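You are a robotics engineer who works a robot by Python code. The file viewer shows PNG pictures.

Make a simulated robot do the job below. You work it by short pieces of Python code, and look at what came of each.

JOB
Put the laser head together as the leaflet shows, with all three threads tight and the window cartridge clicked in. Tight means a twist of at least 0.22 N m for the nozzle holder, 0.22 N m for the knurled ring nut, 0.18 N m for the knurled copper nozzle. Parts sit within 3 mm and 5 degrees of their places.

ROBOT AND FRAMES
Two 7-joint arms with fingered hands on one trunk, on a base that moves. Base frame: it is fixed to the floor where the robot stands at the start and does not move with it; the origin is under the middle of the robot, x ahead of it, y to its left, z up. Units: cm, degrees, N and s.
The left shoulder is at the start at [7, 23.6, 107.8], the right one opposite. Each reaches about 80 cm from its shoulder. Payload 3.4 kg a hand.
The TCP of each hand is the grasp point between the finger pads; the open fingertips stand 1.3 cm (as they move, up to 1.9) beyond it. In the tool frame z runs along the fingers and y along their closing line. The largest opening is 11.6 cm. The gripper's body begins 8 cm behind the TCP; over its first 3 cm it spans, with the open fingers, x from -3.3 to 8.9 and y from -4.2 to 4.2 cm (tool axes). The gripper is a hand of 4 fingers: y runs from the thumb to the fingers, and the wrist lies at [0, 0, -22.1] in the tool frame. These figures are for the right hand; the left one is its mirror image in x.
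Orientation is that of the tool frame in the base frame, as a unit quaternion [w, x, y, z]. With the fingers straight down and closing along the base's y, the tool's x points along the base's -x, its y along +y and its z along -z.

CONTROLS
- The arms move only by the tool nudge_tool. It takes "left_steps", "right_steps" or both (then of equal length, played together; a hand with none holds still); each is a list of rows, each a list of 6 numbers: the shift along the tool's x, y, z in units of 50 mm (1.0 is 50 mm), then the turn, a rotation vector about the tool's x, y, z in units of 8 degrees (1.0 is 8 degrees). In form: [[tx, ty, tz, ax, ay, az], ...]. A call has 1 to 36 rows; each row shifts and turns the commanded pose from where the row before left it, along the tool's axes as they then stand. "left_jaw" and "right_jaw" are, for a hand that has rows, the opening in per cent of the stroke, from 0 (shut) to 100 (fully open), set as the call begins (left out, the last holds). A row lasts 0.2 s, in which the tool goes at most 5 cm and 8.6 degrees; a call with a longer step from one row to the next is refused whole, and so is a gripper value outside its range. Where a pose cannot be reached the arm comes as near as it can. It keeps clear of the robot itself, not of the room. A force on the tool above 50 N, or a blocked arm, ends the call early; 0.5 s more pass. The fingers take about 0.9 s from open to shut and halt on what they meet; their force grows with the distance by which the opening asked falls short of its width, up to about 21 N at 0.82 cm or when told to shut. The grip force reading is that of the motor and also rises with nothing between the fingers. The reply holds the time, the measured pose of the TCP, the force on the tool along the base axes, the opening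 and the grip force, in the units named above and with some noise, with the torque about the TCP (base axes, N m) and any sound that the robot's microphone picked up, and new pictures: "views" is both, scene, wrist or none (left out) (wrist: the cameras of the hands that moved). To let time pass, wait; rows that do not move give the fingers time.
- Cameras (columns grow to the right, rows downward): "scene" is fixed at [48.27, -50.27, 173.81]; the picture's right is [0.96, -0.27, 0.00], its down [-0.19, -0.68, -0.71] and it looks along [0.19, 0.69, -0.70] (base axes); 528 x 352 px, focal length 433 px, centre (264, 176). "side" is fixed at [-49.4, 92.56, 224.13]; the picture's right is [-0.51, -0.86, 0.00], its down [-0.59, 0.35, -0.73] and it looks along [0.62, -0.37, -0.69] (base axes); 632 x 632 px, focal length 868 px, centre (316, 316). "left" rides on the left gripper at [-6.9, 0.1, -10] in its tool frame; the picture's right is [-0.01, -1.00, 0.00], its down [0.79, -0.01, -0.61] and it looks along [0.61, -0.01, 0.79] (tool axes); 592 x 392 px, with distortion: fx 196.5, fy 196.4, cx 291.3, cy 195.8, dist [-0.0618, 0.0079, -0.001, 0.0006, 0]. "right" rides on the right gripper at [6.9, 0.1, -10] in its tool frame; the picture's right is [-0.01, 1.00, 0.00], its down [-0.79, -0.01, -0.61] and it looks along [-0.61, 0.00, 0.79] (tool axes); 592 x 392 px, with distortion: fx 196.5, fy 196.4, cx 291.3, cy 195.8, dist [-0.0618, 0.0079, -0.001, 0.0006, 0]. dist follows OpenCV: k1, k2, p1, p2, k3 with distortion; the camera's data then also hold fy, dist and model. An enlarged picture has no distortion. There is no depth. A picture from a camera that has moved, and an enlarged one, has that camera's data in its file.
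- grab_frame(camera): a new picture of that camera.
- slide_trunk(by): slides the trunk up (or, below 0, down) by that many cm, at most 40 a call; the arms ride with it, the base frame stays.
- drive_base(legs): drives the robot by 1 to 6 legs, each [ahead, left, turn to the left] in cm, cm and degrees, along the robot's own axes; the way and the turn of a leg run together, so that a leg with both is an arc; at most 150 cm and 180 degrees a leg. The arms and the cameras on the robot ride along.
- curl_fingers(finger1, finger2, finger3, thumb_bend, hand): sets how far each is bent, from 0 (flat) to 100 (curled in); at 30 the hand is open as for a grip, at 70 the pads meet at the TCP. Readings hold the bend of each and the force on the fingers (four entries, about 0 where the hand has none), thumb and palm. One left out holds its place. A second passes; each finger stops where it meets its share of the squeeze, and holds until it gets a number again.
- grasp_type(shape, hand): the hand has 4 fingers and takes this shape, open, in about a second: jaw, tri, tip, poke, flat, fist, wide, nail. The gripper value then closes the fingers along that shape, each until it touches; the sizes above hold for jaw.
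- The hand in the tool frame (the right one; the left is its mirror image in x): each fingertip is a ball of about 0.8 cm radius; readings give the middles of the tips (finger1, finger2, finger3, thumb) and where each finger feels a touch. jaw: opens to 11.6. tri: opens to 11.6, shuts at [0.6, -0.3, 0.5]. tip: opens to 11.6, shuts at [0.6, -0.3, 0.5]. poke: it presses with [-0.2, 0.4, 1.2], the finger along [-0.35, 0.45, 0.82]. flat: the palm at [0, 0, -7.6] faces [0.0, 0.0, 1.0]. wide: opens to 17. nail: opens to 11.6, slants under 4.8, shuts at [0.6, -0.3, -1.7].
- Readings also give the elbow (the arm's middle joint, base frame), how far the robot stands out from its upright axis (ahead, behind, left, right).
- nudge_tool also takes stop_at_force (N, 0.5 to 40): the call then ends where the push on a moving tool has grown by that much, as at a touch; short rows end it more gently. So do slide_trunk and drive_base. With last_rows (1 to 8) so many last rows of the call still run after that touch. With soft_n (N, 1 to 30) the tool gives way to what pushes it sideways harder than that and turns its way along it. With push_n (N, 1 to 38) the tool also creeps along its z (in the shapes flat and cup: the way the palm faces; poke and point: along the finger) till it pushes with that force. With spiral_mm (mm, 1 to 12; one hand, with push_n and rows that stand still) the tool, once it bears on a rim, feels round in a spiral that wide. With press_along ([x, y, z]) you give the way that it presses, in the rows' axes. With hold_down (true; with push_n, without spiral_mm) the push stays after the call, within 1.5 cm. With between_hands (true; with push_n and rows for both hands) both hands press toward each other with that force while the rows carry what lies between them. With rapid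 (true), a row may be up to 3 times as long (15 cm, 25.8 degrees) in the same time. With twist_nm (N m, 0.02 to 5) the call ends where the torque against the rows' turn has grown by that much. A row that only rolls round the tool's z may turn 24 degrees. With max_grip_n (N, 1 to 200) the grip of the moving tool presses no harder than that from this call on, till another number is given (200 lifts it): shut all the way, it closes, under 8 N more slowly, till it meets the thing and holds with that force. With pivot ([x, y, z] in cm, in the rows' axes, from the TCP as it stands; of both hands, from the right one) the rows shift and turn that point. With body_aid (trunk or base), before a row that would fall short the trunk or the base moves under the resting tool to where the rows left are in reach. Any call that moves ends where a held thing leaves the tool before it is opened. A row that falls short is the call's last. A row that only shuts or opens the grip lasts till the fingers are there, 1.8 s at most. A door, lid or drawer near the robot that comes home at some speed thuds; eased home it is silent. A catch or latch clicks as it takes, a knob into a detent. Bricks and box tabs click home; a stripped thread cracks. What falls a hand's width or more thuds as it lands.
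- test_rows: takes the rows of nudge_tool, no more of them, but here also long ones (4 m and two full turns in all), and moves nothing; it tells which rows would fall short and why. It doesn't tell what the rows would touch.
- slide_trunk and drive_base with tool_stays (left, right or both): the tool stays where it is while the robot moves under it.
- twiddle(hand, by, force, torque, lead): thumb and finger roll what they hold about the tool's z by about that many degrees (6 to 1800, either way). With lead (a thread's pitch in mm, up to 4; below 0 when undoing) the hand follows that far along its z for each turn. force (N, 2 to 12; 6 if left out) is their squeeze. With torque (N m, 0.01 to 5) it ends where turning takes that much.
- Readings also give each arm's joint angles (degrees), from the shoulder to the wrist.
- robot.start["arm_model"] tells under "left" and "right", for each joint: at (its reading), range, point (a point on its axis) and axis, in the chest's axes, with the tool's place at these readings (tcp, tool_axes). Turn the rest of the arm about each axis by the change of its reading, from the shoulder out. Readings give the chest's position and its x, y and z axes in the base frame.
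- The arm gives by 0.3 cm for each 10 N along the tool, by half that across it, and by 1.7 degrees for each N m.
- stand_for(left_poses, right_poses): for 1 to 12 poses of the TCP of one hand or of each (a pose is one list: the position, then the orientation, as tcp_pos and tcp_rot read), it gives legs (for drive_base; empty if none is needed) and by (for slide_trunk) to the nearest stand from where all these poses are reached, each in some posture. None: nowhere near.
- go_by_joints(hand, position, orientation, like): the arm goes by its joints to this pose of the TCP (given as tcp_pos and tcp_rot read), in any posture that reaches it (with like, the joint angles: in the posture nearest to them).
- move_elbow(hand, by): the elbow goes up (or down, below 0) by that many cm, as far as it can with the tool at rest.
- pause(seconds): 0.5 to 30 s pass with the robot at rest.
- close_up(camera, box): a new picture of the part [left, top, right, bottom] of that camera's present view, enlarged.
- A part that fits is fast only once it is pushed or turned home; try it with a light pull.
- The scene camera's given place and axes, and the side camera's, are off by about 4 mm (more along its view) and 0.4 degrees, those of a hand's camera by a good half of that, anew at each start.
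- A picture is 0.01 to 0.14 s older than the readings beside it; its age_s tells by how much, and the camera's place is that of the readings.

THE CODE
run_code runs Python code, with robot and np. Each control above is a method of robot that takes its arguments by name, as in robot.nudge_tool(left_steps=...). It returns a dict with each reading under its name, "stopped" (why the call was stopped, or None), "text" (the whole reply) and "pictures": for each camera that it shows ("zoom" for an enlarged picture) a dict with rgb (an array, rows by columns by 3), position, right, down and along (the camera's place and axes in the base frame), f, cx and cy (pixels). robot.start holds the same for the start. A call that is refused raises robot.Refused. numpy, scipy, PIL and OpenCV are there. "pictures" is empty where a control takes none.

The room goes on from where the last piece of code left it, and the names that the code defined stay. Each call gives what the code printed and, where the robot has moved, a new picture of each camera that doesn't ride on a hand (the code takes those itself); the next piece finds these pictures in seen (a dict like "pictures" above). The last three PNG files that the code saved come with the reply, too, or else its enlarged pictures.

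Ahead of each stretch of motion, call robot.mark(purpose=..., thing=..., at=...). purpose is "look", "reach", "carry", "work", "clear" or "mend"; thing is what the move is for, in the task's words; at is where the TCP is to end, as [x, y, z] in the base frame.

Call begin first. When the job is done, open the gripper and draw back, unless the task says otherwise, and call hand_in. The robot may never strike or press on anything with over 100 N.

Request:
begin()

```text
The code runs in /workdir/runs/start0.
clock: 0.0
left_tcp_pos: [30.49, 36.44, 115.45]
left_tcp_rot: [0.0, -0.001, 1.0, 0.0]
left_ft_force: [-0.9, 0.1, -0.5]
left_moment: [0.0, -0.03, 0.02]
left_finger_gap: 11.59
left_grip_force: 0.1
left_shape: jaw
left_bend: [30.0, 30.0, 30.0, 30.0]
left_finger forces: [0.0, 0.0, 0.0, 0.0, 0.0, 0.0]
left_fingertips: [[-1.91, 6.67, 0.55], [1.85, 6.61, 0.5], [1.95, -6.64, 0.46], [-1.87, -6.63, 0.59]]
left_joint angles: [16.9, 123.1, 20.1, 104.5, -45.4, 113.5, -64.7]
left_elbow: [5.11, 45.95, 123.68]
right_tcp_pos: [28.48, 1.49, 114.63]
right_tcp_rot: [-0.002, 0.001, 1.0, -0.001]
right_ft_force: [-0.7, -0.5, 0.1]
right_moment: [0.02, 0.01, 0.02]
right_finger_gap: 11.58
right_grip_force: 0.1
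right_shape: jaw
right_bend: [30.0, 30.0, 30.0, 30.0]
right_finger forces: [0.0, 0.1, 0.1, 0.0, 0.0, 0.0]
right_fingertips: [[1.83, 6.59, 0.5], [-1.85, 6.6, 0.52], [-1.89, -6.63, 0.46], [1.87, -6.49, 0.48]]
right_joint angles: [119.8, 9.3, -63.9, 93.3, -55.3, 115.1, -171.0]
right_elbow: [30.18, -25.33, 122.49]
trunk travel left (down, up): [-58.4, 35.6]
robot x, y, heading: [-0.13, 0.06, 0.1]
stands out: [40.0, 26.3, 53.6, 31.8]
chest position: [0.17, 0.08, 107.74]
chest axes: [[1.0, 0.0, -0.0017], [0.0, 1.0, -0.0013], [0.0017, 0.0013, 1.0]]
at 0 s; pictures: scene, side
```

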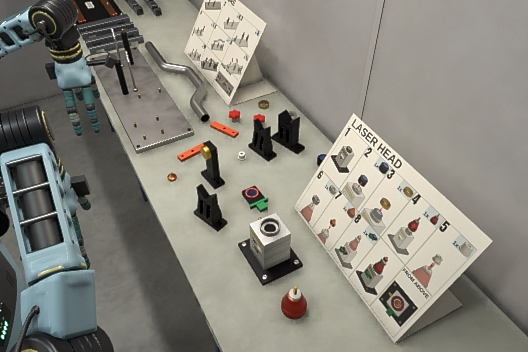

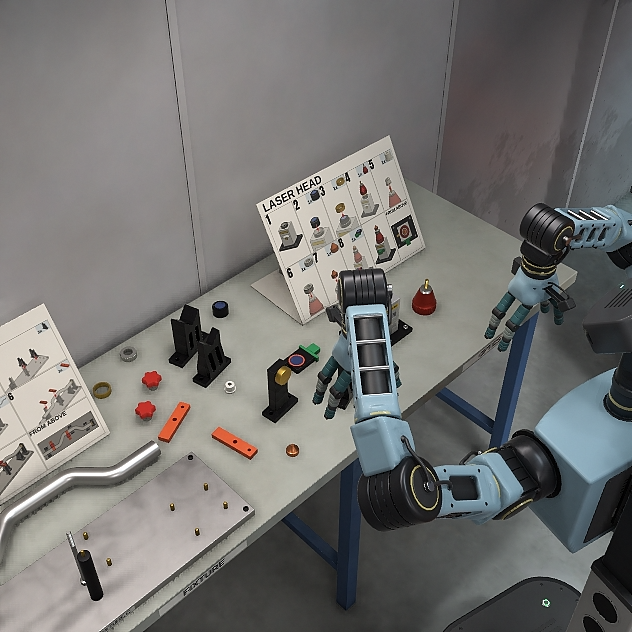

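```python
from PIL import Image
import json
print(robot.start.keys())
print(robot.start['arm_model'])
def cu(cam, box, name=None):
    r = robot.close_up(camera=cam, box=box)
    p = r['pictures']['zoom']
    if name: Image.fromarray(p['rgb']).save(name)
    return p
p=cu('scene',[285,105,500,345],'a.png'); print(p['rgb'].shape, {k:v for k,v in p.items() if k!='rgb'})
p=cu('side',[250,130,430,330],'b.png')
p=cu('scene',[150,85,345,335],'c.png')
```

```text
dict_keys(['stopped', 'text', 'clock', 'left_tcp_pos', 'left_tcp_rot', 'left_ft_force', 'left_moment', 'left_finger_gap', 'left_grip_force', 'left_shape', 'left_bend', 'left_finger forces', 'left_fingertips', 'left_joint angles', 'left_elbow', 'right_tcp_pos', 'right_tcp_rot', 'right_ft_force', 'right_moment', 'right_finger_gap', 'right_grip_force', 'right_shape', 'right_bend', 'right_finger forces', 'right_fingertips', 'right_joint angles', 'right_elbow', 'trunk travel left (down, up)', 'robot x, y, heading', 'stands out', 'chest position', 'chest axes', 'pictures', 'arm_model'])
{'left': {'at': [16.91, 123.13, 20.11, 104.54, -45.42, 113.53, -64.7], 'range': [[-66.0, 170.0], [-23.0, 147.0], [-147.0, 147.0], [2.0, 144.0], [-164.0, 164.0], [-115.0, 115.0], [-172.0, 172.0]], 'point': [[6.82, 16.77, 0.04], [6.82, 23.46, 0.05], [5.5, 30.33, 4.35], [4.77, 45.81, 15.95], [12.96, 44.18, 21.69], [30.04, 36.07, 29.96], [30.05, 36.08, 24.46]], 'axis': [[0.0, -1.0, -0.0013], [0.9563, -0.0004, 0.2925], [0.1599, -0.8367, -0.5238], [0.5589, 0.5141, -0.6507], [-0.8278, 0.3927, -0.4007], [0.4276, 0.904, 0.0028], [-0.0026, -0.0018, 1.0]], 'slides': [False, False, False, False, False, False, False], 'tcp': [30.1, 36.12, 7.82], 'tool_axes': [[-1.0, 0.0003, -0.0026], [0.0003, 1.0, 0.0018], [0.0026, 0.0018, -1.0]]}, 'right': {'at': [119.82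, 9.3, -63.87, 93.29, -55.28, 115.15, -170.98], 'range': [[-66.0, 170.0], [-23.0, 147.0], [-147.0, 147.0], [2.0, 144.0], [-164.0, 164.0], [-115.0, 115.0], [-172.0, 172.0]], 'point': [[6.82, -17.06, 0.0], [6.82, -23.75, -0.01], [13.83, -25.08, 4.03], [29.94, -25.65, 14.75], [30.98, -17.29, 20.37], [28.04, 1.14, 29.17], [28.05, 1.15, 23.67]], 'axis': [[0.0, -1.0, -0.0013], [0.4988, 0.0012, -0.8667], [0.8553, -0.1622, 0.492], [-0.5095, -0.4356, 0.7421], [-0.1429, 0.8933, 0.4262], [-0.9876, -0.1567, -0.0026], [0.0024, 0.0018, -1.0]], 'slides': [False, False, False, False, False, False, False], 'tcp': [28.09, 1.18, 7.03], 'tool_axes': [[-1.0, 0.0001, -0.0024], [0.0001, 1.0, 0.0018], [0.0024, 0.0018, -1.0]]}}
(352, 528, 3) {'position': array([ 48.27, -50.27, 173.81]), 'right': array([ 0.9638, -0.2665,  0.    ]), 'down': array([-0.187 , -0.6765, -0.7123]), 'along': array([ 0.1898,  0.6866, -0.7019]), 'f': 634.4, 'cx': 140.8, 'cy': 104.1, 'age_s': 0.044}
at 0 s; pictures: a.png, b.png, c.png
```

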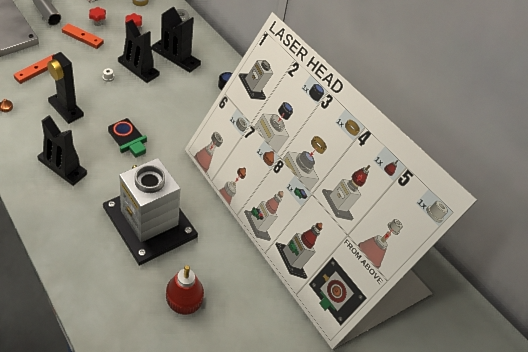

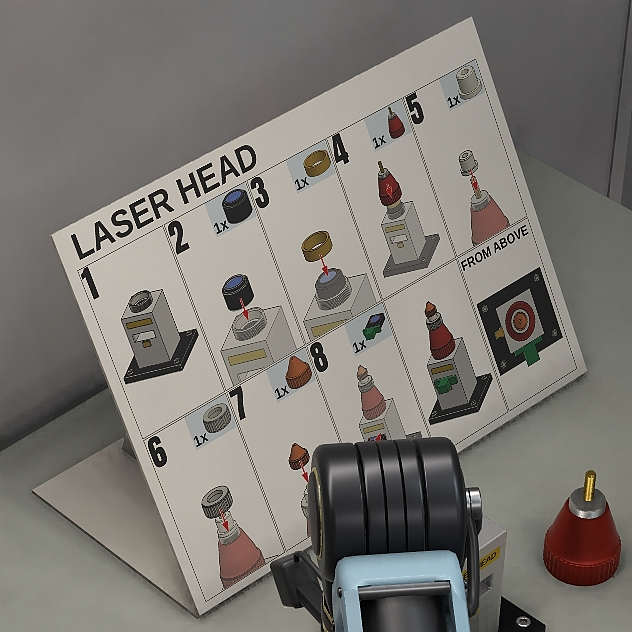

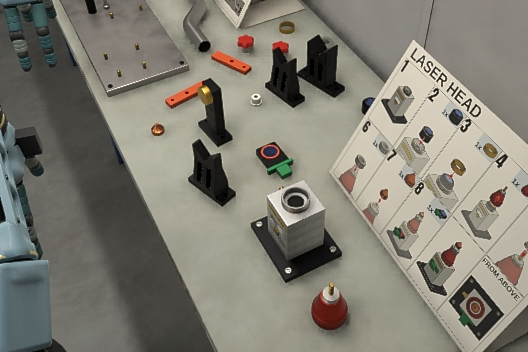

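```python
p=cu('side',[255,185,335,265],'a.png')
p=cu('side',[330,145,420,235],'b.png')
p=cu('side',[285,240,375,325],'c.png')
```

```text
at 0 s; pictures: a.png, b.png, c.png
```

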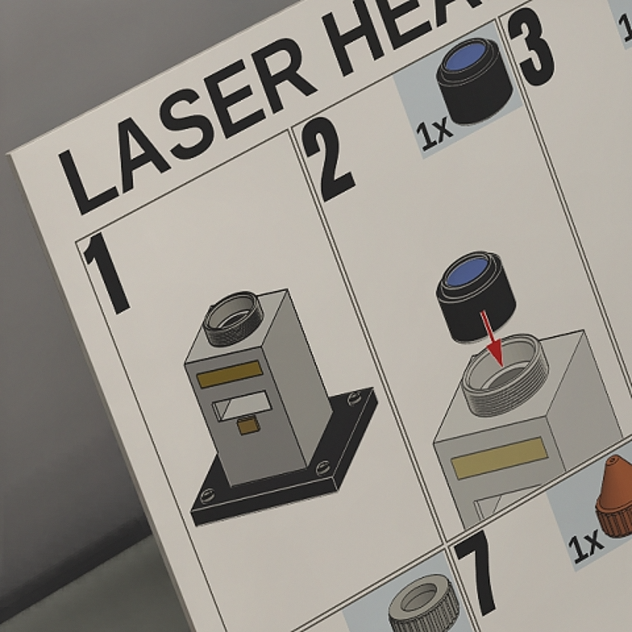

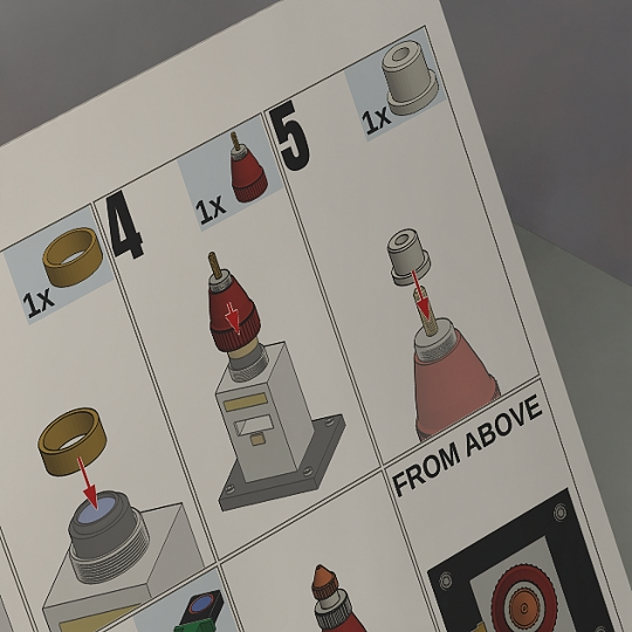

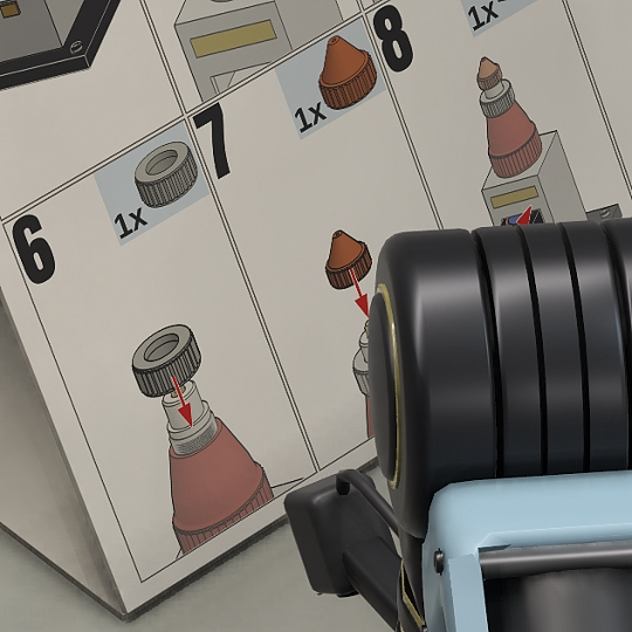

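```python
p=cu('side',[345,195,425,275],'a.png')
p=cu('scene',[295,160,400,260],'b.png')
p=cu('scene',[335,215,440,335],'c.png')
```

```text
at 0 s; pictures: a.png, b.png, c.png
```

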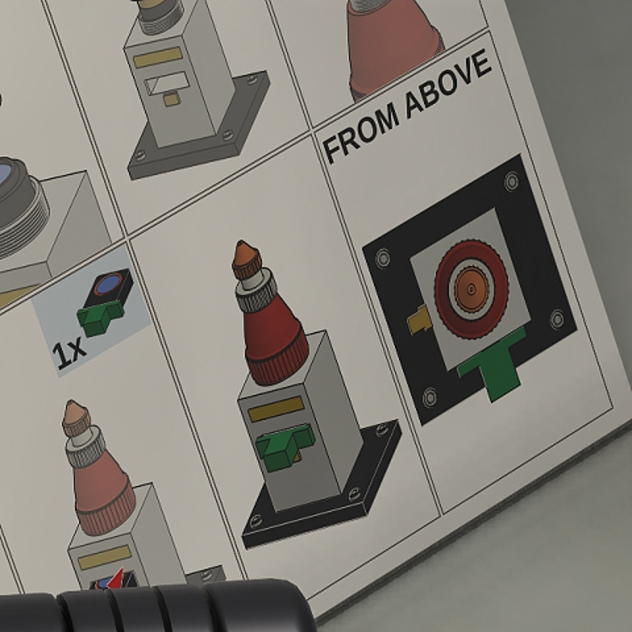

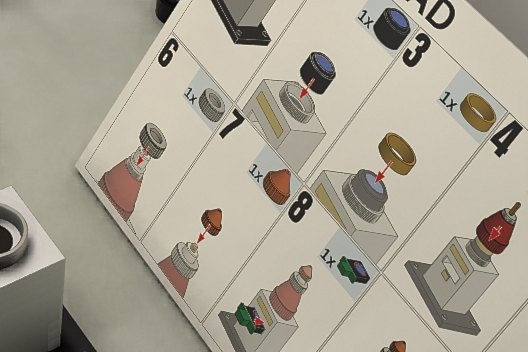

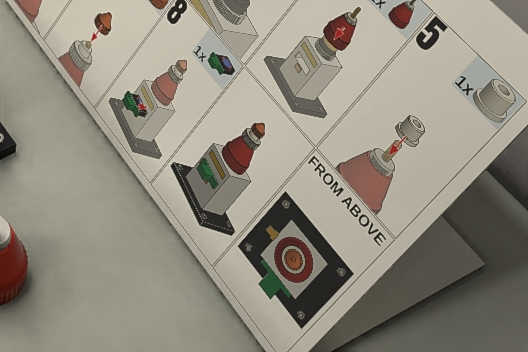

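```python
p=cu('side',[80,290,250,430],'a.png')
p=cu('side',[215,330,345,470],'b.png')
p=cu('scene',[225,175,325,290],'c.png')
```

```text
at 0 s; pictures: a.png, b.png, c.png
```

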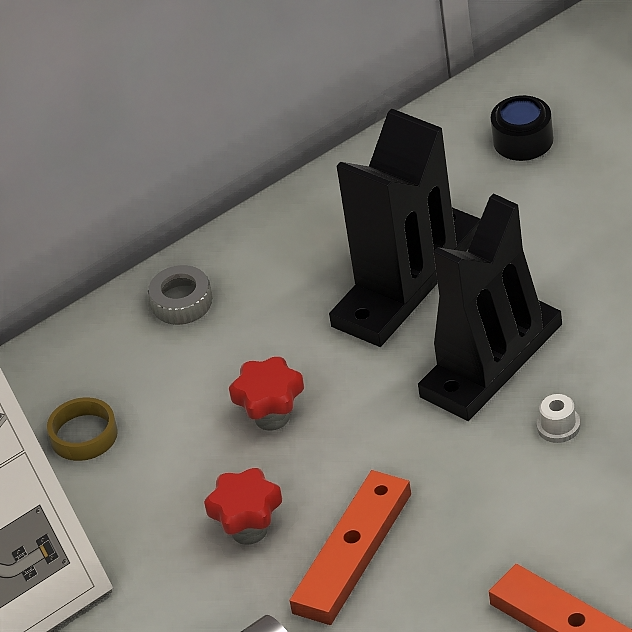

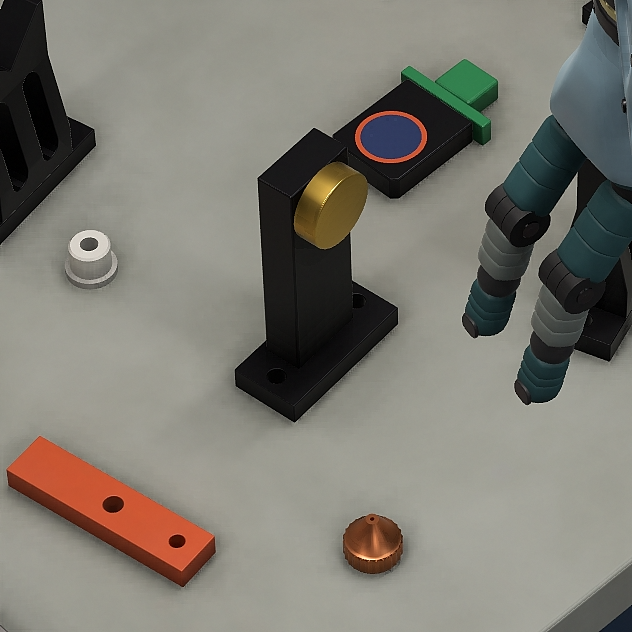

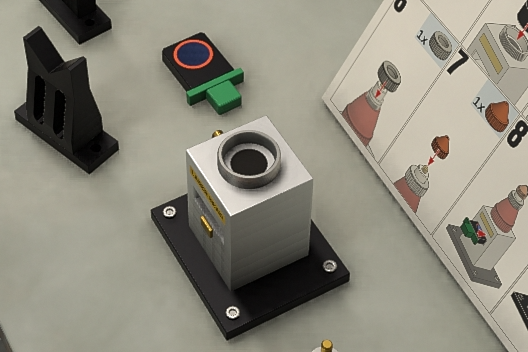

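```python
import cv2
from scipy.spatial.transform import Rotation as Rot
def ray(p,u,v):
    d=np.array(p['along'])+np.array(p['right'])*(u-p['cx'])/p['f']+np.array(p['down'])*(v-p['cy'])/p['f']
    return np.array(p['position']), d/np.linalg.norm(d)
def proj(p,X):
    d=np.array(X)-np.array(p['position'])
    z=d@np.array(p['along'])
    return np.stack([p['cx']+p['f']*(d@np.array(p['right']))/z, p['cy']+p['f']*(d@np.array(p['down']))/z],-1)
def tri(*rays):
    A=np.zeros((3,3));b=np.zeros(3)
    for o,d in rays:
        M=np.eye(3)-np.outer(d,d);A+=M;b+=M@o
    X=np.linalg.solve(A,b)
    return X,[np.linalg.norm(np.cross(X-o,d)) for o,d in rays]
def onz(p,u,v,z):
    o,d=ray(p,u,v); return o+d*(z-o[2])/d[2]
S0=robot.start['pictures']
print({k:v for k,v in S0['scene'].items() if k!='rgb'})
print({k:v for k,v in S0['side'].items() if k!='rgb'})
pts={'nozzle':((172,177),(292,450)),'ceramic':((241,155),(230,385)),'brass':((264,104),(101,389)),'window':((253,193),(297,360)),'holder tip':((295,288),(427,280)),'lens':((322,158),(220,306))}
for k,(a,b) in pts.items():
    print(k,tri(ray(S0['scene'],*a),ray(S0['side'],*b)))
def mont(ims,name,cols=2):
    h=max(i.shape[0] for i in ims);w=max(i.shape[1] for i in ims)
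    rows=(len(ims)+cols-1)//cols
    M=np.zeros((h*rows,w*cols,3),np.uint8)
    for n,i in enumerate(ims):
        M[(n//cols)*h:(n//cols)*h+i.shape[0],(n%cols)*w:(n%cols)*w+i.shape[1]]=i
    Image.fromarray(M).save(name)
Z={}
def zc(cam,u,v,w):
    h=w*(352/528) if cam=='scene' else (w if cam=='side' else w*392/592)
    return cu(cam,[u-w/2,v-h/2,u+w/2,v+h/2])
for k,(a,b) in pts.items():
    Z[k]=(zc('scene',*a,88),zc('side',*b,80))
mont([Z['nozzle'][0]['rgb'],Z['nozzle'][1]['rgb'],Z['ceramic'][0]['rgb'],Z['ceramic'][1]['rgb']],'a.png')
mont([Z['brass'][0]['rgb'],Z['brass'][1]['rgb'],Z['window'][0]['rgb'],Z['window'][1]['rgb']],'b.png')
mont([Z['holder tip'][0]['rgb'],Z['holder tip'][1]['rgb'],Z['lens'][0]['rgb'],Z['lens'][1]['rgb']],'c.png')
```

```text
{'position': array([ 48.27, -50.27, 173.81]), 'right': array([ 0.9638, -0.2665,  0.    ]), 'down': array([-0.187 , -0.6765, -0.7123]), 'along': array([ 0.1898,  0.6866, -0.7019]), 'f': 432.6, 'cx': 264.0, 'cy': 176.0, 'age_s': 0.044}
{'position': array([-49.4 ,  92.56, 224.13]), 'right': array([-0.5116, -0.8592,  0.    ]), 'down': array([-0.5904,  0.3515, -0.7266]), 'along': array([ 0.6243, -0.3717, -0.6871]), 'f': 868.2, 'cx': 316.0, 'cy': 316.0, 'age_s': 0.037}
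nozzle (array([45.865356  , 41.91589856, 85.91894862]), [np.float64(0.5642033778465317), np.float64(0.5642033778465083)])
ceramic (array([67.0616256 , 44.93608982, 86.76912115]), [np.float64(0.5202700534967386), np.float64(0.5202700534967764)])
brass (array([80.7351969 , 68.83344265, 86.29304443]), [np.float64(0.7022568292994138), np.float64(0.7022568292994323)])
window (array([66.55178582, 28.94093624, 86.49943582]), [np.float64(0.6806241630503133), np.float64(0.6806241630503218)])
holder tip (array([66.95669042, -5.96761554, 93.61333446]), [np.float64(0.3895256342253761), np.float64(0.38952563422535025)])
lens (array([89.53275769, 36.15473318, 87.74952941]), [np.float64(0.5535611830016468), np.float64(0.5535611830016661)])
at 0 s; pictures: a.png, b.png, c.png
```

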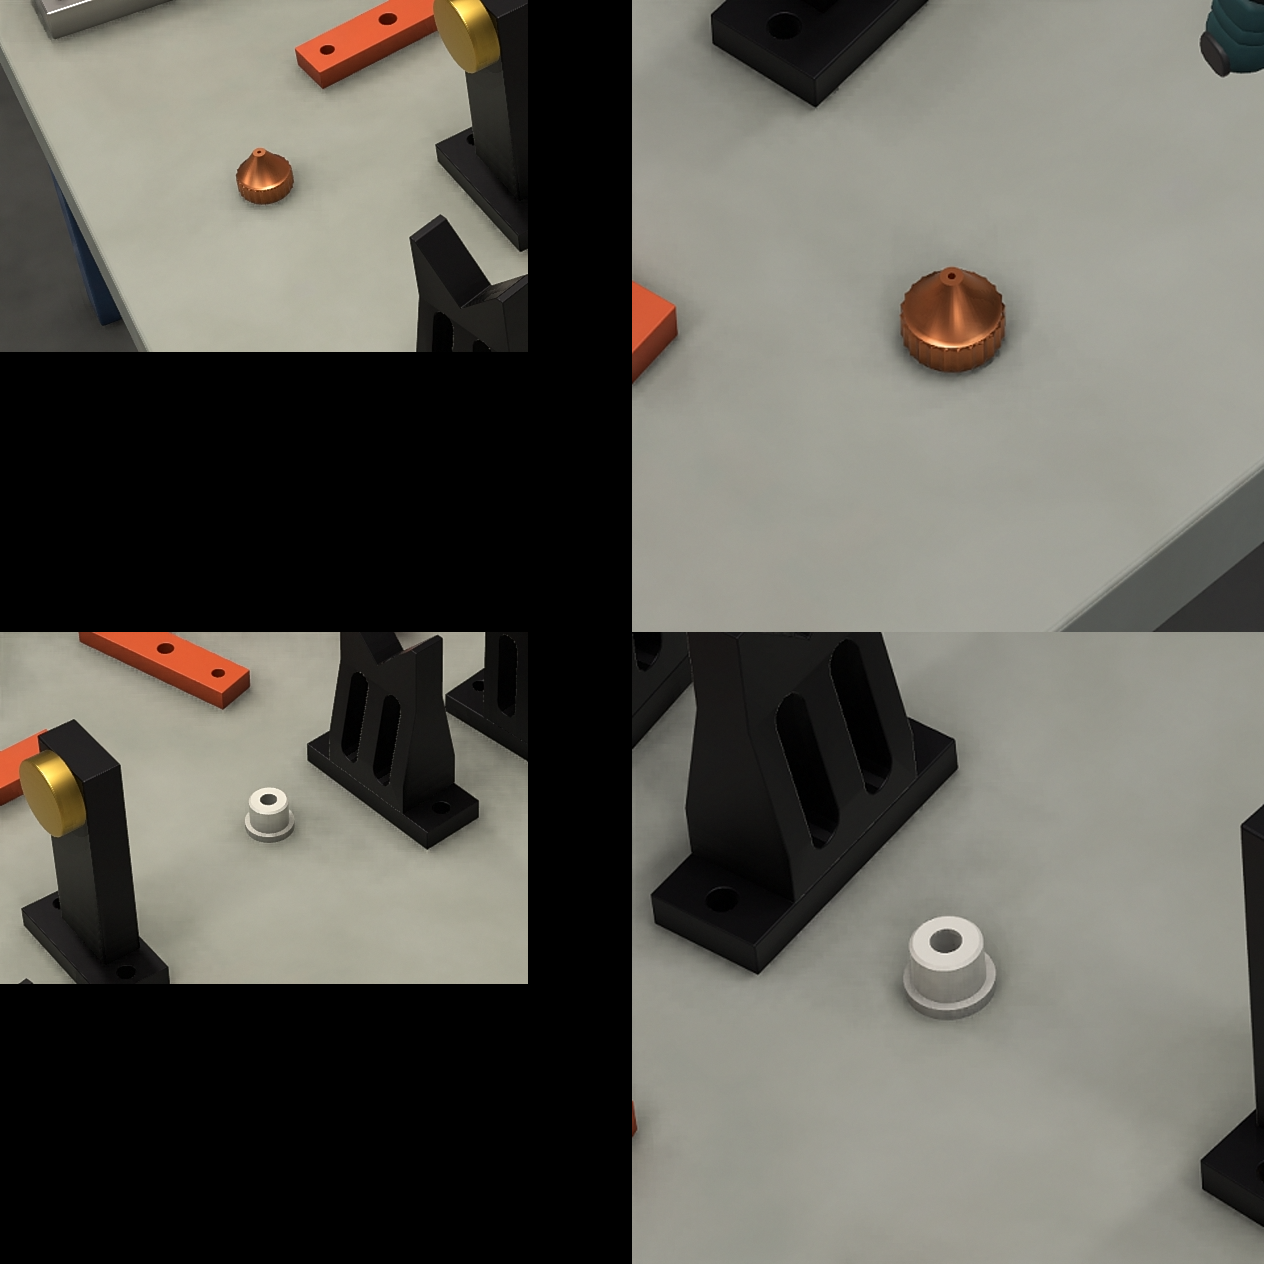

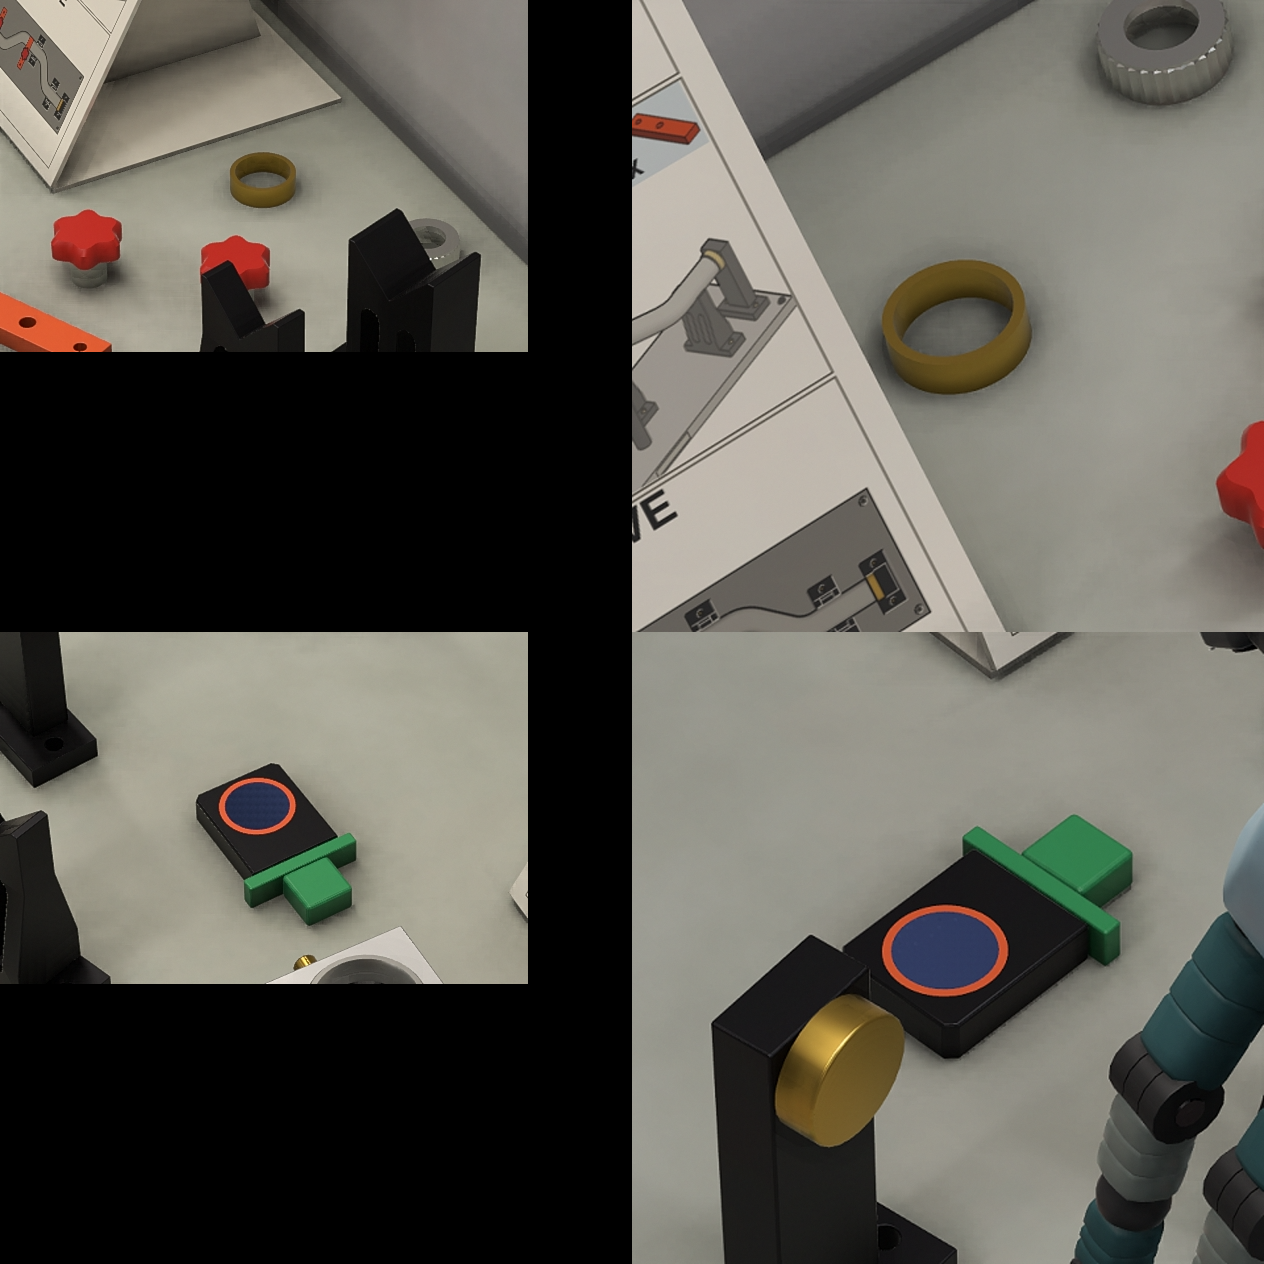

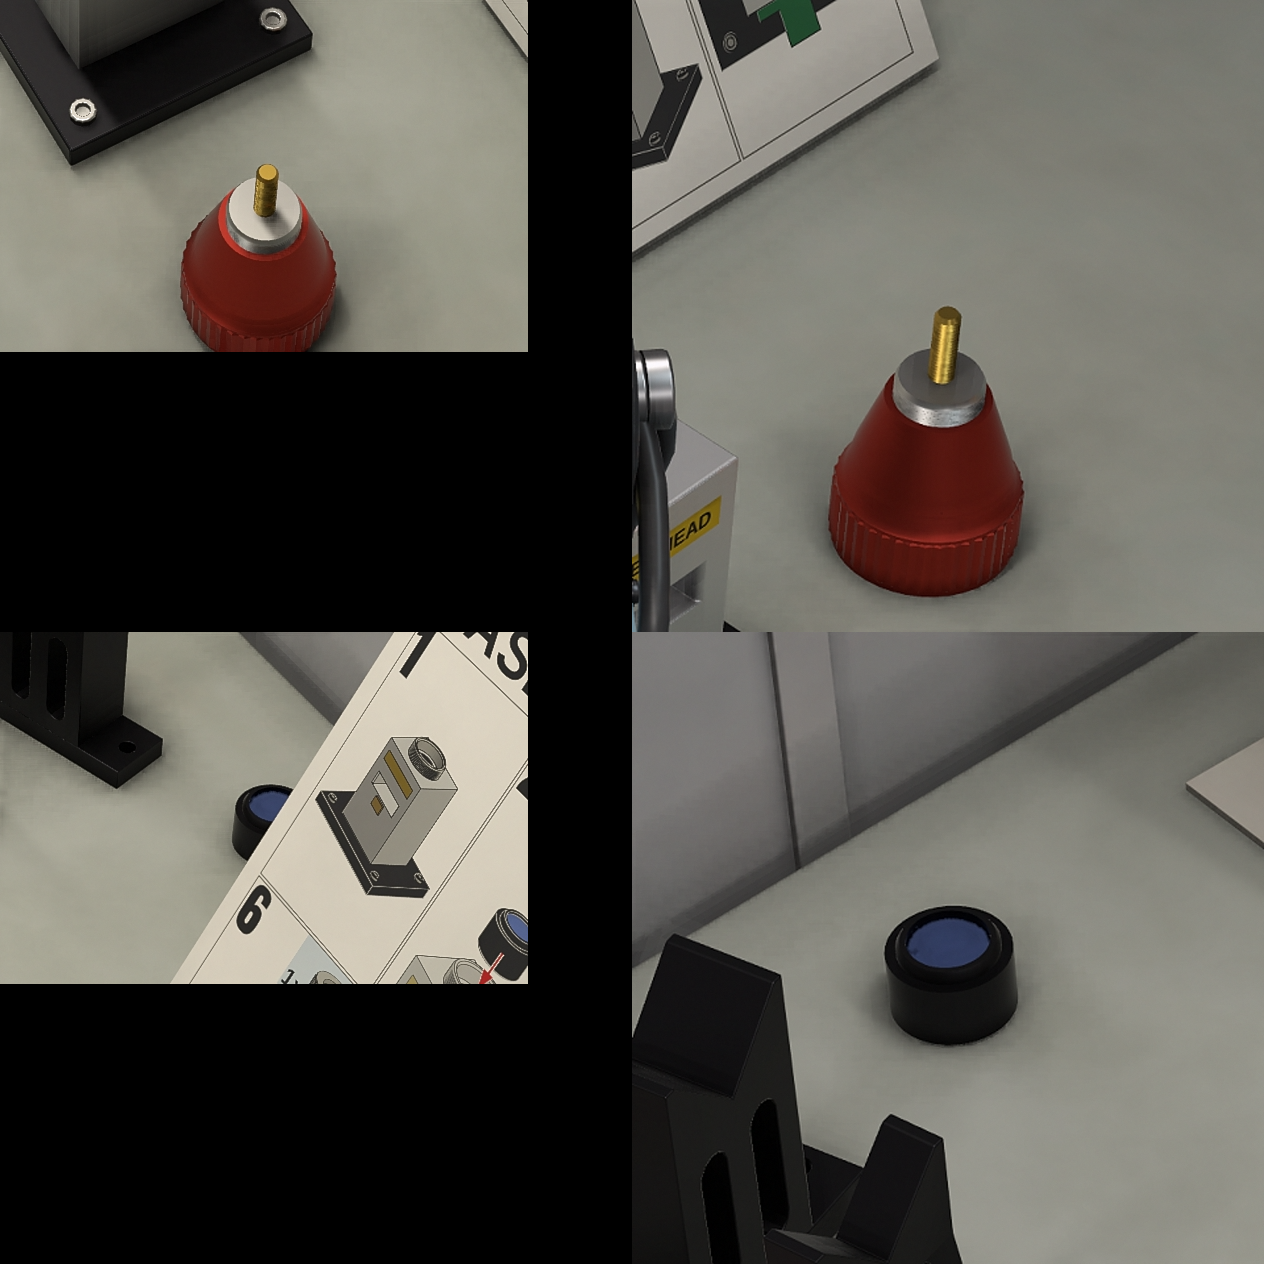

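```python
L0=robot.grab_frame(camera='left')['pictures']['left']
R0=robot.grab_frame(camera='right')['pictures']['right']
print({k:v for k,v in L0.items() if k!='rgb'})
print({k:v for k,v in R0.items() if k!='rgb'})
Image.fromarray(L0['rgb']).resize((1184,784),Image.LANCZOS).save('a.png')
Image.fromarray(R0['rgb']).resize((1184,784),Image.LANCZOS).save('b.png')
```

```text
{'position': array([ 37.4 ,  36.45, 125.48]), 'right': array([ 0.0081, -1.    ,  0.    ]), 'down': array([-0.7933, -0.0064,  0.6088]), 'along': array([-0.6088, -0.0051, -0.7933]), 'f': 196.5, 'cx': 291.3, 'cy': 195.8, 'fy': 196.4, 'dist': array([-0.0618,  0.0079, -0.001 ,  0.0006,  0.    ]), 'model': 'radial', 'age_s': 0.017}
{'position': array([ 21.52,   1.46, 124.66]), 'right': array([ 0.0086,  1.    , -0.0012]), 'down': array([ 0.7957, -0.0061,  0.6056]), 'along': array([ 0.6056, -0.0062, -0.7957]), 'f': 196.5, 'cx': 291.3, 'cy': 195.8, 'fy': 196.4, 'dist': array([-0.0618,  0.0079, -0.001 ,  0.0006,  0.    ]), 'model': 'radial', 'age_s': 0.036}
at 0 s; pictures: a.png, b.png
```

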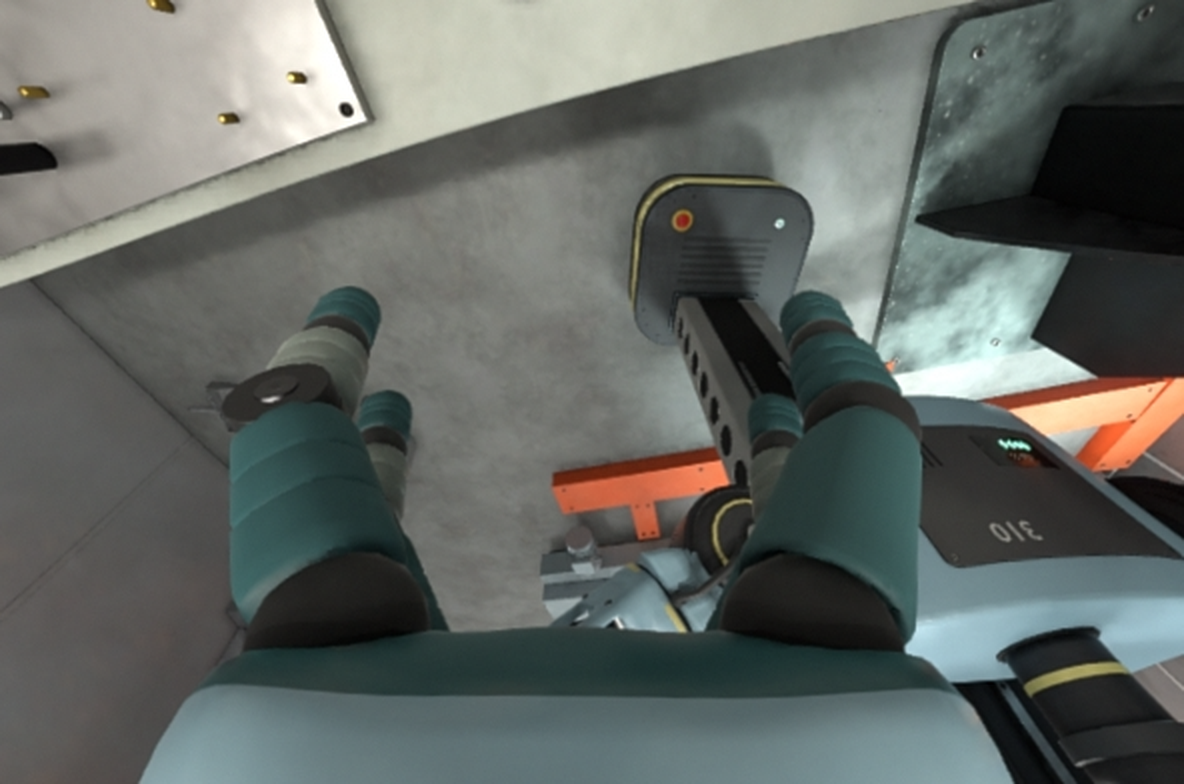

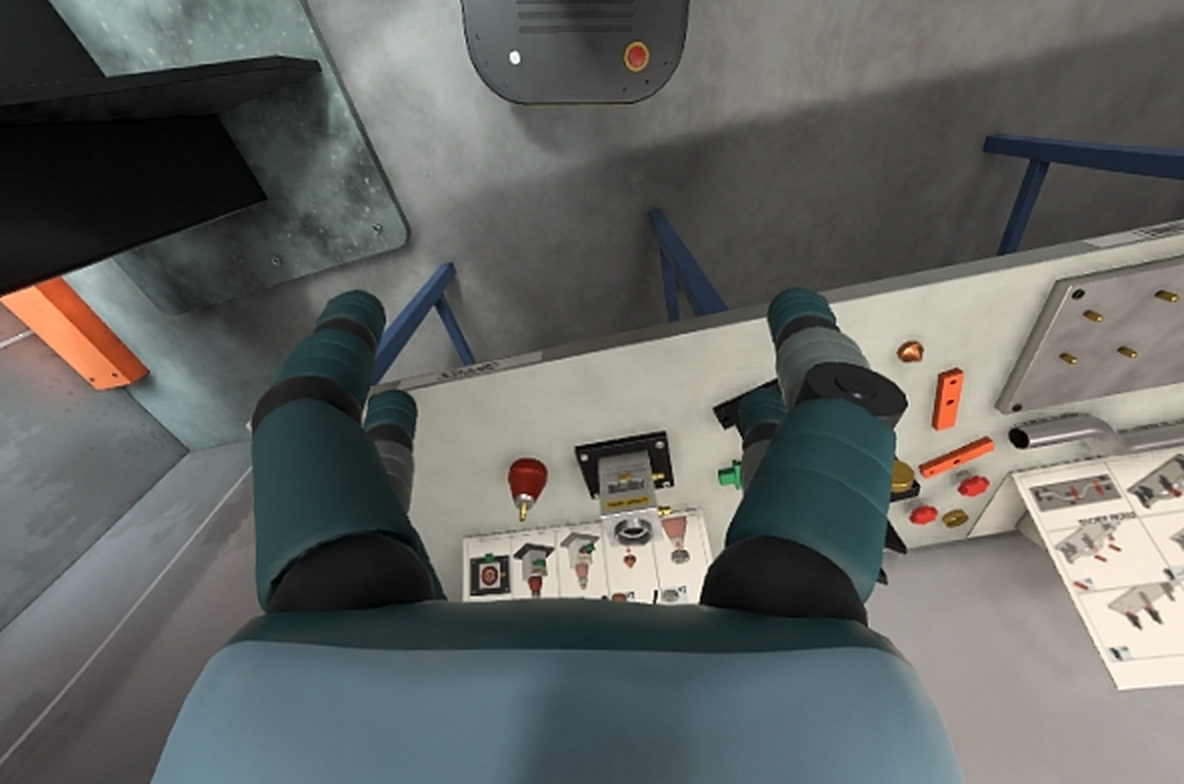

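```python
Rb=cu('right',[265,208,365,276],'a.png'); print(Rb['rgb'].shape,{k:v for k,v in Rb.items() if k!='rgb'})
Rc=cu('right',[420,150,600-8,275],'b.png')
Sb=cu('scene',[225,205,313,293-88+59+20]); 
Sb=zc('scene',270,245,110)
Image.fromarray(Sb['rgb']).resize((1056,704),Image.LANCZOS).save('c.png')
```

```text
(393, 592, 3) {'position': array([ 21.52,   1.46, 124.66]), 'right': array([ 0.0086,  1.    , -0.0012]), 'down': array([ 0.7957, -0.0061,  0.6056]), 'along': array([ 0.6056, -0.0062, -0.7957]), 'f': 1106.8, 'cx': 159.4, 'cy': -69.1, 'age_s': 0.036}
at 0 s; pictures: a.png, b.png, c.png
```

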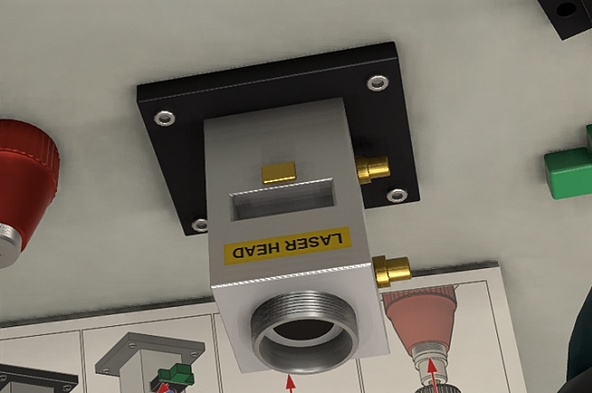

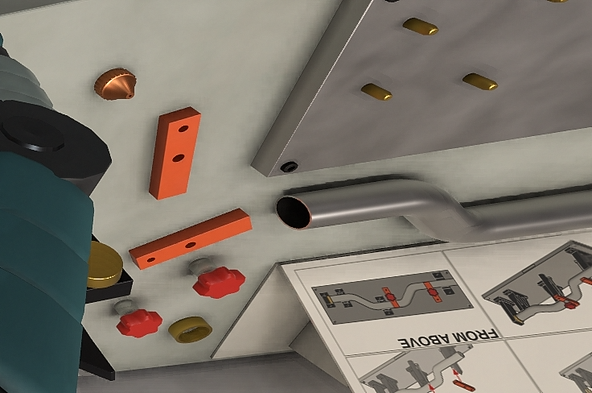

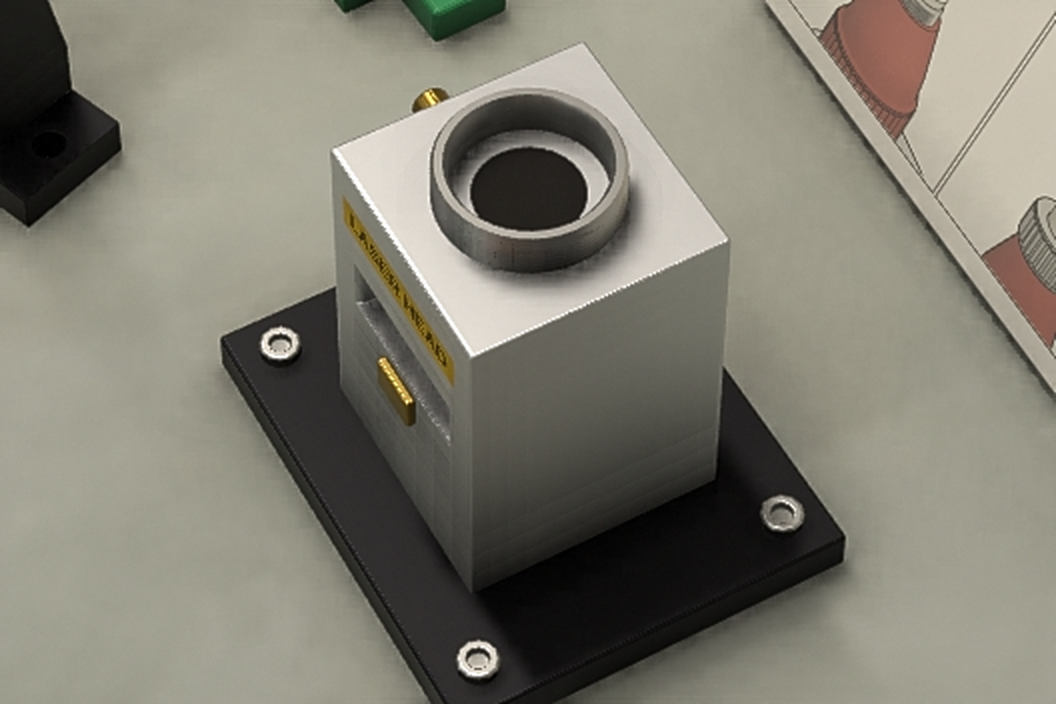

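```python
Pa=zc('scene',165,125,88); Pb=zc('side',205,500,110)
Image.fromarray(Pa['rgb']).resize((1056,704),Image.LANCZOS).save('a.png')
Image.fromarray(Pb['rgb']).save('b.png')
Lp=cu('left',[0,0,200,132]); Image.fromarray(Lp['rgb']).save('c.png'); print({k:v for k,v in Lp.items() if k!='rgb'})
```

```text
{'position': array([ 37.4 ,  36.45, 125.48]), 'right': array([ 0.0081, -1.    ,  0.    ]), 'down': array([-0.7933, -0.0064,  0.6088]), 'along': array([-0.6088, -0.0051, -0.7933]), 'f': 487.7, 'cx': 823.2, 'cy': 552.1, 'age_s': 0.017}
at 0 s; pictures: a.png, b.png, c.png
```

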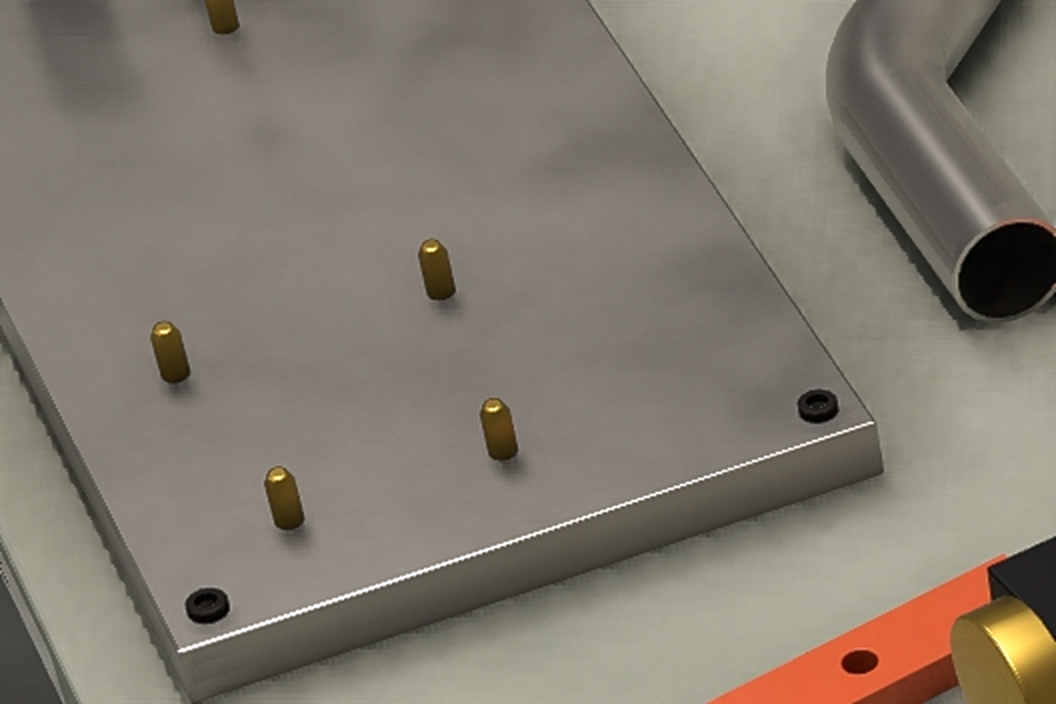

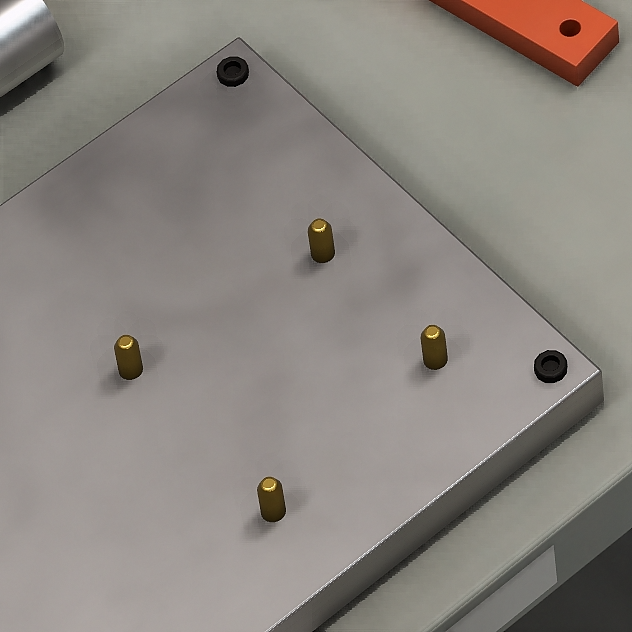

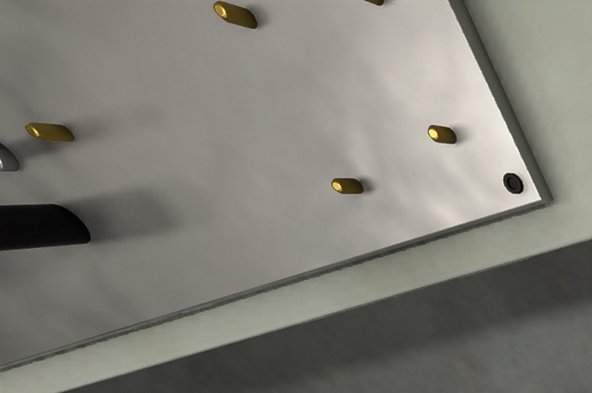

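```python
from scipy.optimize import least_squares
np.set_printoptions(precision=2,suppress=True,linewidth=160)
OBS=[]
def ob(cam,p,name,u,v,s=1.0,shot=None):
    OBS.append(dict(cam=cam,p={k:val for k,val in p.items() if k!='rgb'},name=name,u=u,v=v,s=s,shot=shot if shot else cam+str(np.round(p['position'],1))))
o=632
ob('scene',Z['nozzle'][0],'noz',259.5,152);ob('side',Z['nozzle'][1],'noz',951.5-o,276);ob('right',Rc,'noz',131.5,95,1.5)
ob('scene',Z['ceramic'][0],'cer',268.5,799.5-o);ob('side',Z['ceramic'][1],'cer',946-o,940.5-o)
ob('scene',Z['brass'][0],'brass',263,171.5,1.5);ob('side',Z['brass'][1],'brass',954-o,313,1.5)
ob('scene',Z['window'][0],'win',257.5,806-o);ob('side',Z['window'][1],'win',945-o,950-o)
ob('scene',Z['holder tip'][0],'htip',267.5,172);ob('side',Z['holder tip'][1],'htip',948-o,315)
for n,(a,b) in {'bFL':((333,151),(371,264)),'bBL':((582,42),(389,353)),'bBR':((729,240),(241,373)),'bFR':((472,358),(211,287)),'sFL':((280,343),(377,82)),'sFR':((478,659),(164,118)),'sBR':((782,512),(200,225))}.items():
    ob('scene',Sb,n,a[0]/2,a[1]/2);ob('right',Rb,n,*b)
ob('side',Z['holder tip'][1],'bFR',738-o,458,1.5)
for n,(a,b,c,d) in {'p1':((278,473),(432,330),(433,132),(410,24)),'p2':((493,405),(319,224),None,(367,88)),'p3':((164,328),(269,482),(337,185),None),'p4':((431,246),(126,341),(219,10),(468,78)),'k1':((207,602),(551,364),(511,183),None),'k2':((818,403),(232,69),None,(289,166)),'c1':((179,651),(601,371),None,None),'c2':((875,421),(239,38),None,None)}.items():
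    ob('scene',Pa,n,a[0]/2,a[1]/2);ob('side',Pb,n,*b)
    if c: ob('left',Lp,n,*c)
    if d: ob('right',Rc,n,*d,2)
ob('scene',Z['nozzle'][0],'hole1',327.5,50);ob('side',Pb,'hole1',570,28);ob('right',Rc,'hole1',183,128)
ob('scene',Z['ceramic'][0],'hole2',218,673-o);ob('right',Rc,'hole2',152,260)
CAMS=['scene','side','left','right']
ERR={c:np.zeros(6) for c in CAMS}
def corr(p,e):
    R=np.array([p['right'],p['down'],p['along']],float).T
    U,_,Vt=np.linalg.svd(R);R=U@Vt
    q=dict(p);q['position']=np.array(p['position'])+R@e[:3]
    R2=R@Rot.from_rotvec(np.radians(e[3:])).as_matrix()
    q['right'],q['down'],q['along']=R2.T
    return q
PTS={};SHOT={}
def bundle(extra=None,verbose=True):
    names=sorted({b['name'] for b in OBS}); names=[n for n in names if len({b['shot'] for b in OBS if b['name']==n})>1]
    shots=sorted({b['shot'] for b in OBS if b['cam'] in('left','right')})
    X0=[tri(*[ray(b['p'],b['u'],b['v']) for b in OBS if b['name']==n])[0] for n in names]
    x0=np.concatenate([np.zeros(24+6*len(shots))]+X0)
    use=[b for b in OBS if b['name'] in names]
    def un(x):
        E={c:x[6*i:6*i+6] for i,c in enumerate(CAMS)}
        Sh={s:x[24+6*i:30+6*i] for i,s in enumerate(shots)}
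        P={n:x[24+6*len(shots)+3*i:][:3] for i,n in enumerate(names)}
        return E,Sh,P
    def res(x):
        E,Sh,P=un(x);r=[]
        for b in use:
            q=corr(b['p'],E[b['cam']]+Sh.get(b['shot'],0))
            r+=list((proj(q,P[b['name']])-[b['u'],b['v']])/b['s'])
        for c in CAMS:
            sg=np.array([.3,.3,.6,.3,.3,.3]) if c in('scene','side') else np.array([.15,.15,.25,.2,.2,.2])
            r+=list(E[c]/sg)
        for s in shots: r+=list(Sh[s]/np.array([.03,.03,.03,.1,.1,.1]))
        if extra: r+=list(extra(P))
        return np.array(r)
    s=least_squares(res,x0,loss='soft_l1',f_scale=2.0)
    E,Sh,P=un(s.x);ERR.update(E);PTS.update(P);SHOT.update(Sh)
    C=np.linalg.inv(s.jac.T@s.jac);sd=np.sqrt(np.diag(C));_,_,SD=un(sd)
    if verbose:
        for c in CAMS: print(c,E[c])
        for n in names: print(n,P[n],SD[n])
        r=res(s.x)
        print('rms',np.sqrt(np.mean(r[:2*len(use)]**2)),[(b['cam'],b['name'],r[2*i:2*i+2]) for i,b in enumerate(use) if np.abs(r[2*i:2*i+2]).max()>2])
def ex(P):
    r=[]
    for g in (['bFL','bBL','bBR','bFR'],['sFL','sFR','sBR'],['p1','p2','p3','p4'],['k1','k2'],['c1','c2'],['hole1','hole2']):
        z=np.array([P[n][2] for n in g]); r+=list((z-z.mean())/0.02)
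    return r
bundle(ex)
```

```text
scene [-0.37  0.21 -0.25 -0.5  -0.16  0.01]
side [ 0.07  0.04 -0.37  0.09  0.13 -0.01]
left [ 0.02 -0.08  0.09  0.    0.08  0.09]
right [ 0.05  0.12 -0.07  0.2   0.32  0.01]
bBL [67.63 11.96 95.99] [0.24 0.17 0.25]
bBR [69.23  5.25 95.99] [0.24 0.18 0.25]
bFL [60.96 10.37 95.99] [0.21 0.17 0.25]
bFR [62.55  3.67 95.98] [0.22 0.17 0.25]
brass [80.08 68.05 86.09] [0.3  0.26 0.31]
c1 [36.16 54.48 86.68] [0.19 0.2  0.28]
c2 [54.53 58.86 86.69] [0.22 0.22 0.28]
cer [66.73 44.26 86.76] [0.24 0.2  0.28]
hole1 [49.45 48.68 86.17] [0.2  0.2  0.27]
hole2 [66.58 55.46 86.17] [0.25 0.26 0.28]
htip [66.49 -6.69 93.72] [0.24 0.19 0.27]
k1 [37.02 55.84 87.  ] [0.19 0.2  0.28]
k2 [53.19 59.7  87.01] [0.22 0.22 0.28]
noz [45.34 41.08 87.26] [0.19 0.18 0.26]
p1 [39.33 58.87 88.25] [0.19 0.21 0.28]
p2 [44.96 60.22 88.25] [0.2  0.22 0.28]
p3 [36.85 65.84 88.25] [0.19 0.23 0.28]
p4 [44.04 67.56 88.24] [0.21 0.24 0.28]
sBR [70.52  3.69 86.48] [0.25 0.19 0.29]
sFL [59.72 12.03 86.48] [0.22 0.18 0.28]
sFR [62.15  1.71 86.47] [0.22 0.18 0.28]
win [65.83 28.33 86.38] [0.23 0.18 0.27]
rms 1.450155388316853 [('right', 'noz', array([-2.56, -0.87])), ('right', 'p1', array([7.13, 2.69])), ('right', 'p2', array([6.61, 3.37])), ('right', 'p4', array([7.69, 3.08])), ('right', 'hole1', array([-2.31, -1.49])), ('right', 'hole2', array([-2.78, -2.44]))]
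at 0 s; pictures: none, as the robot has not moved
```

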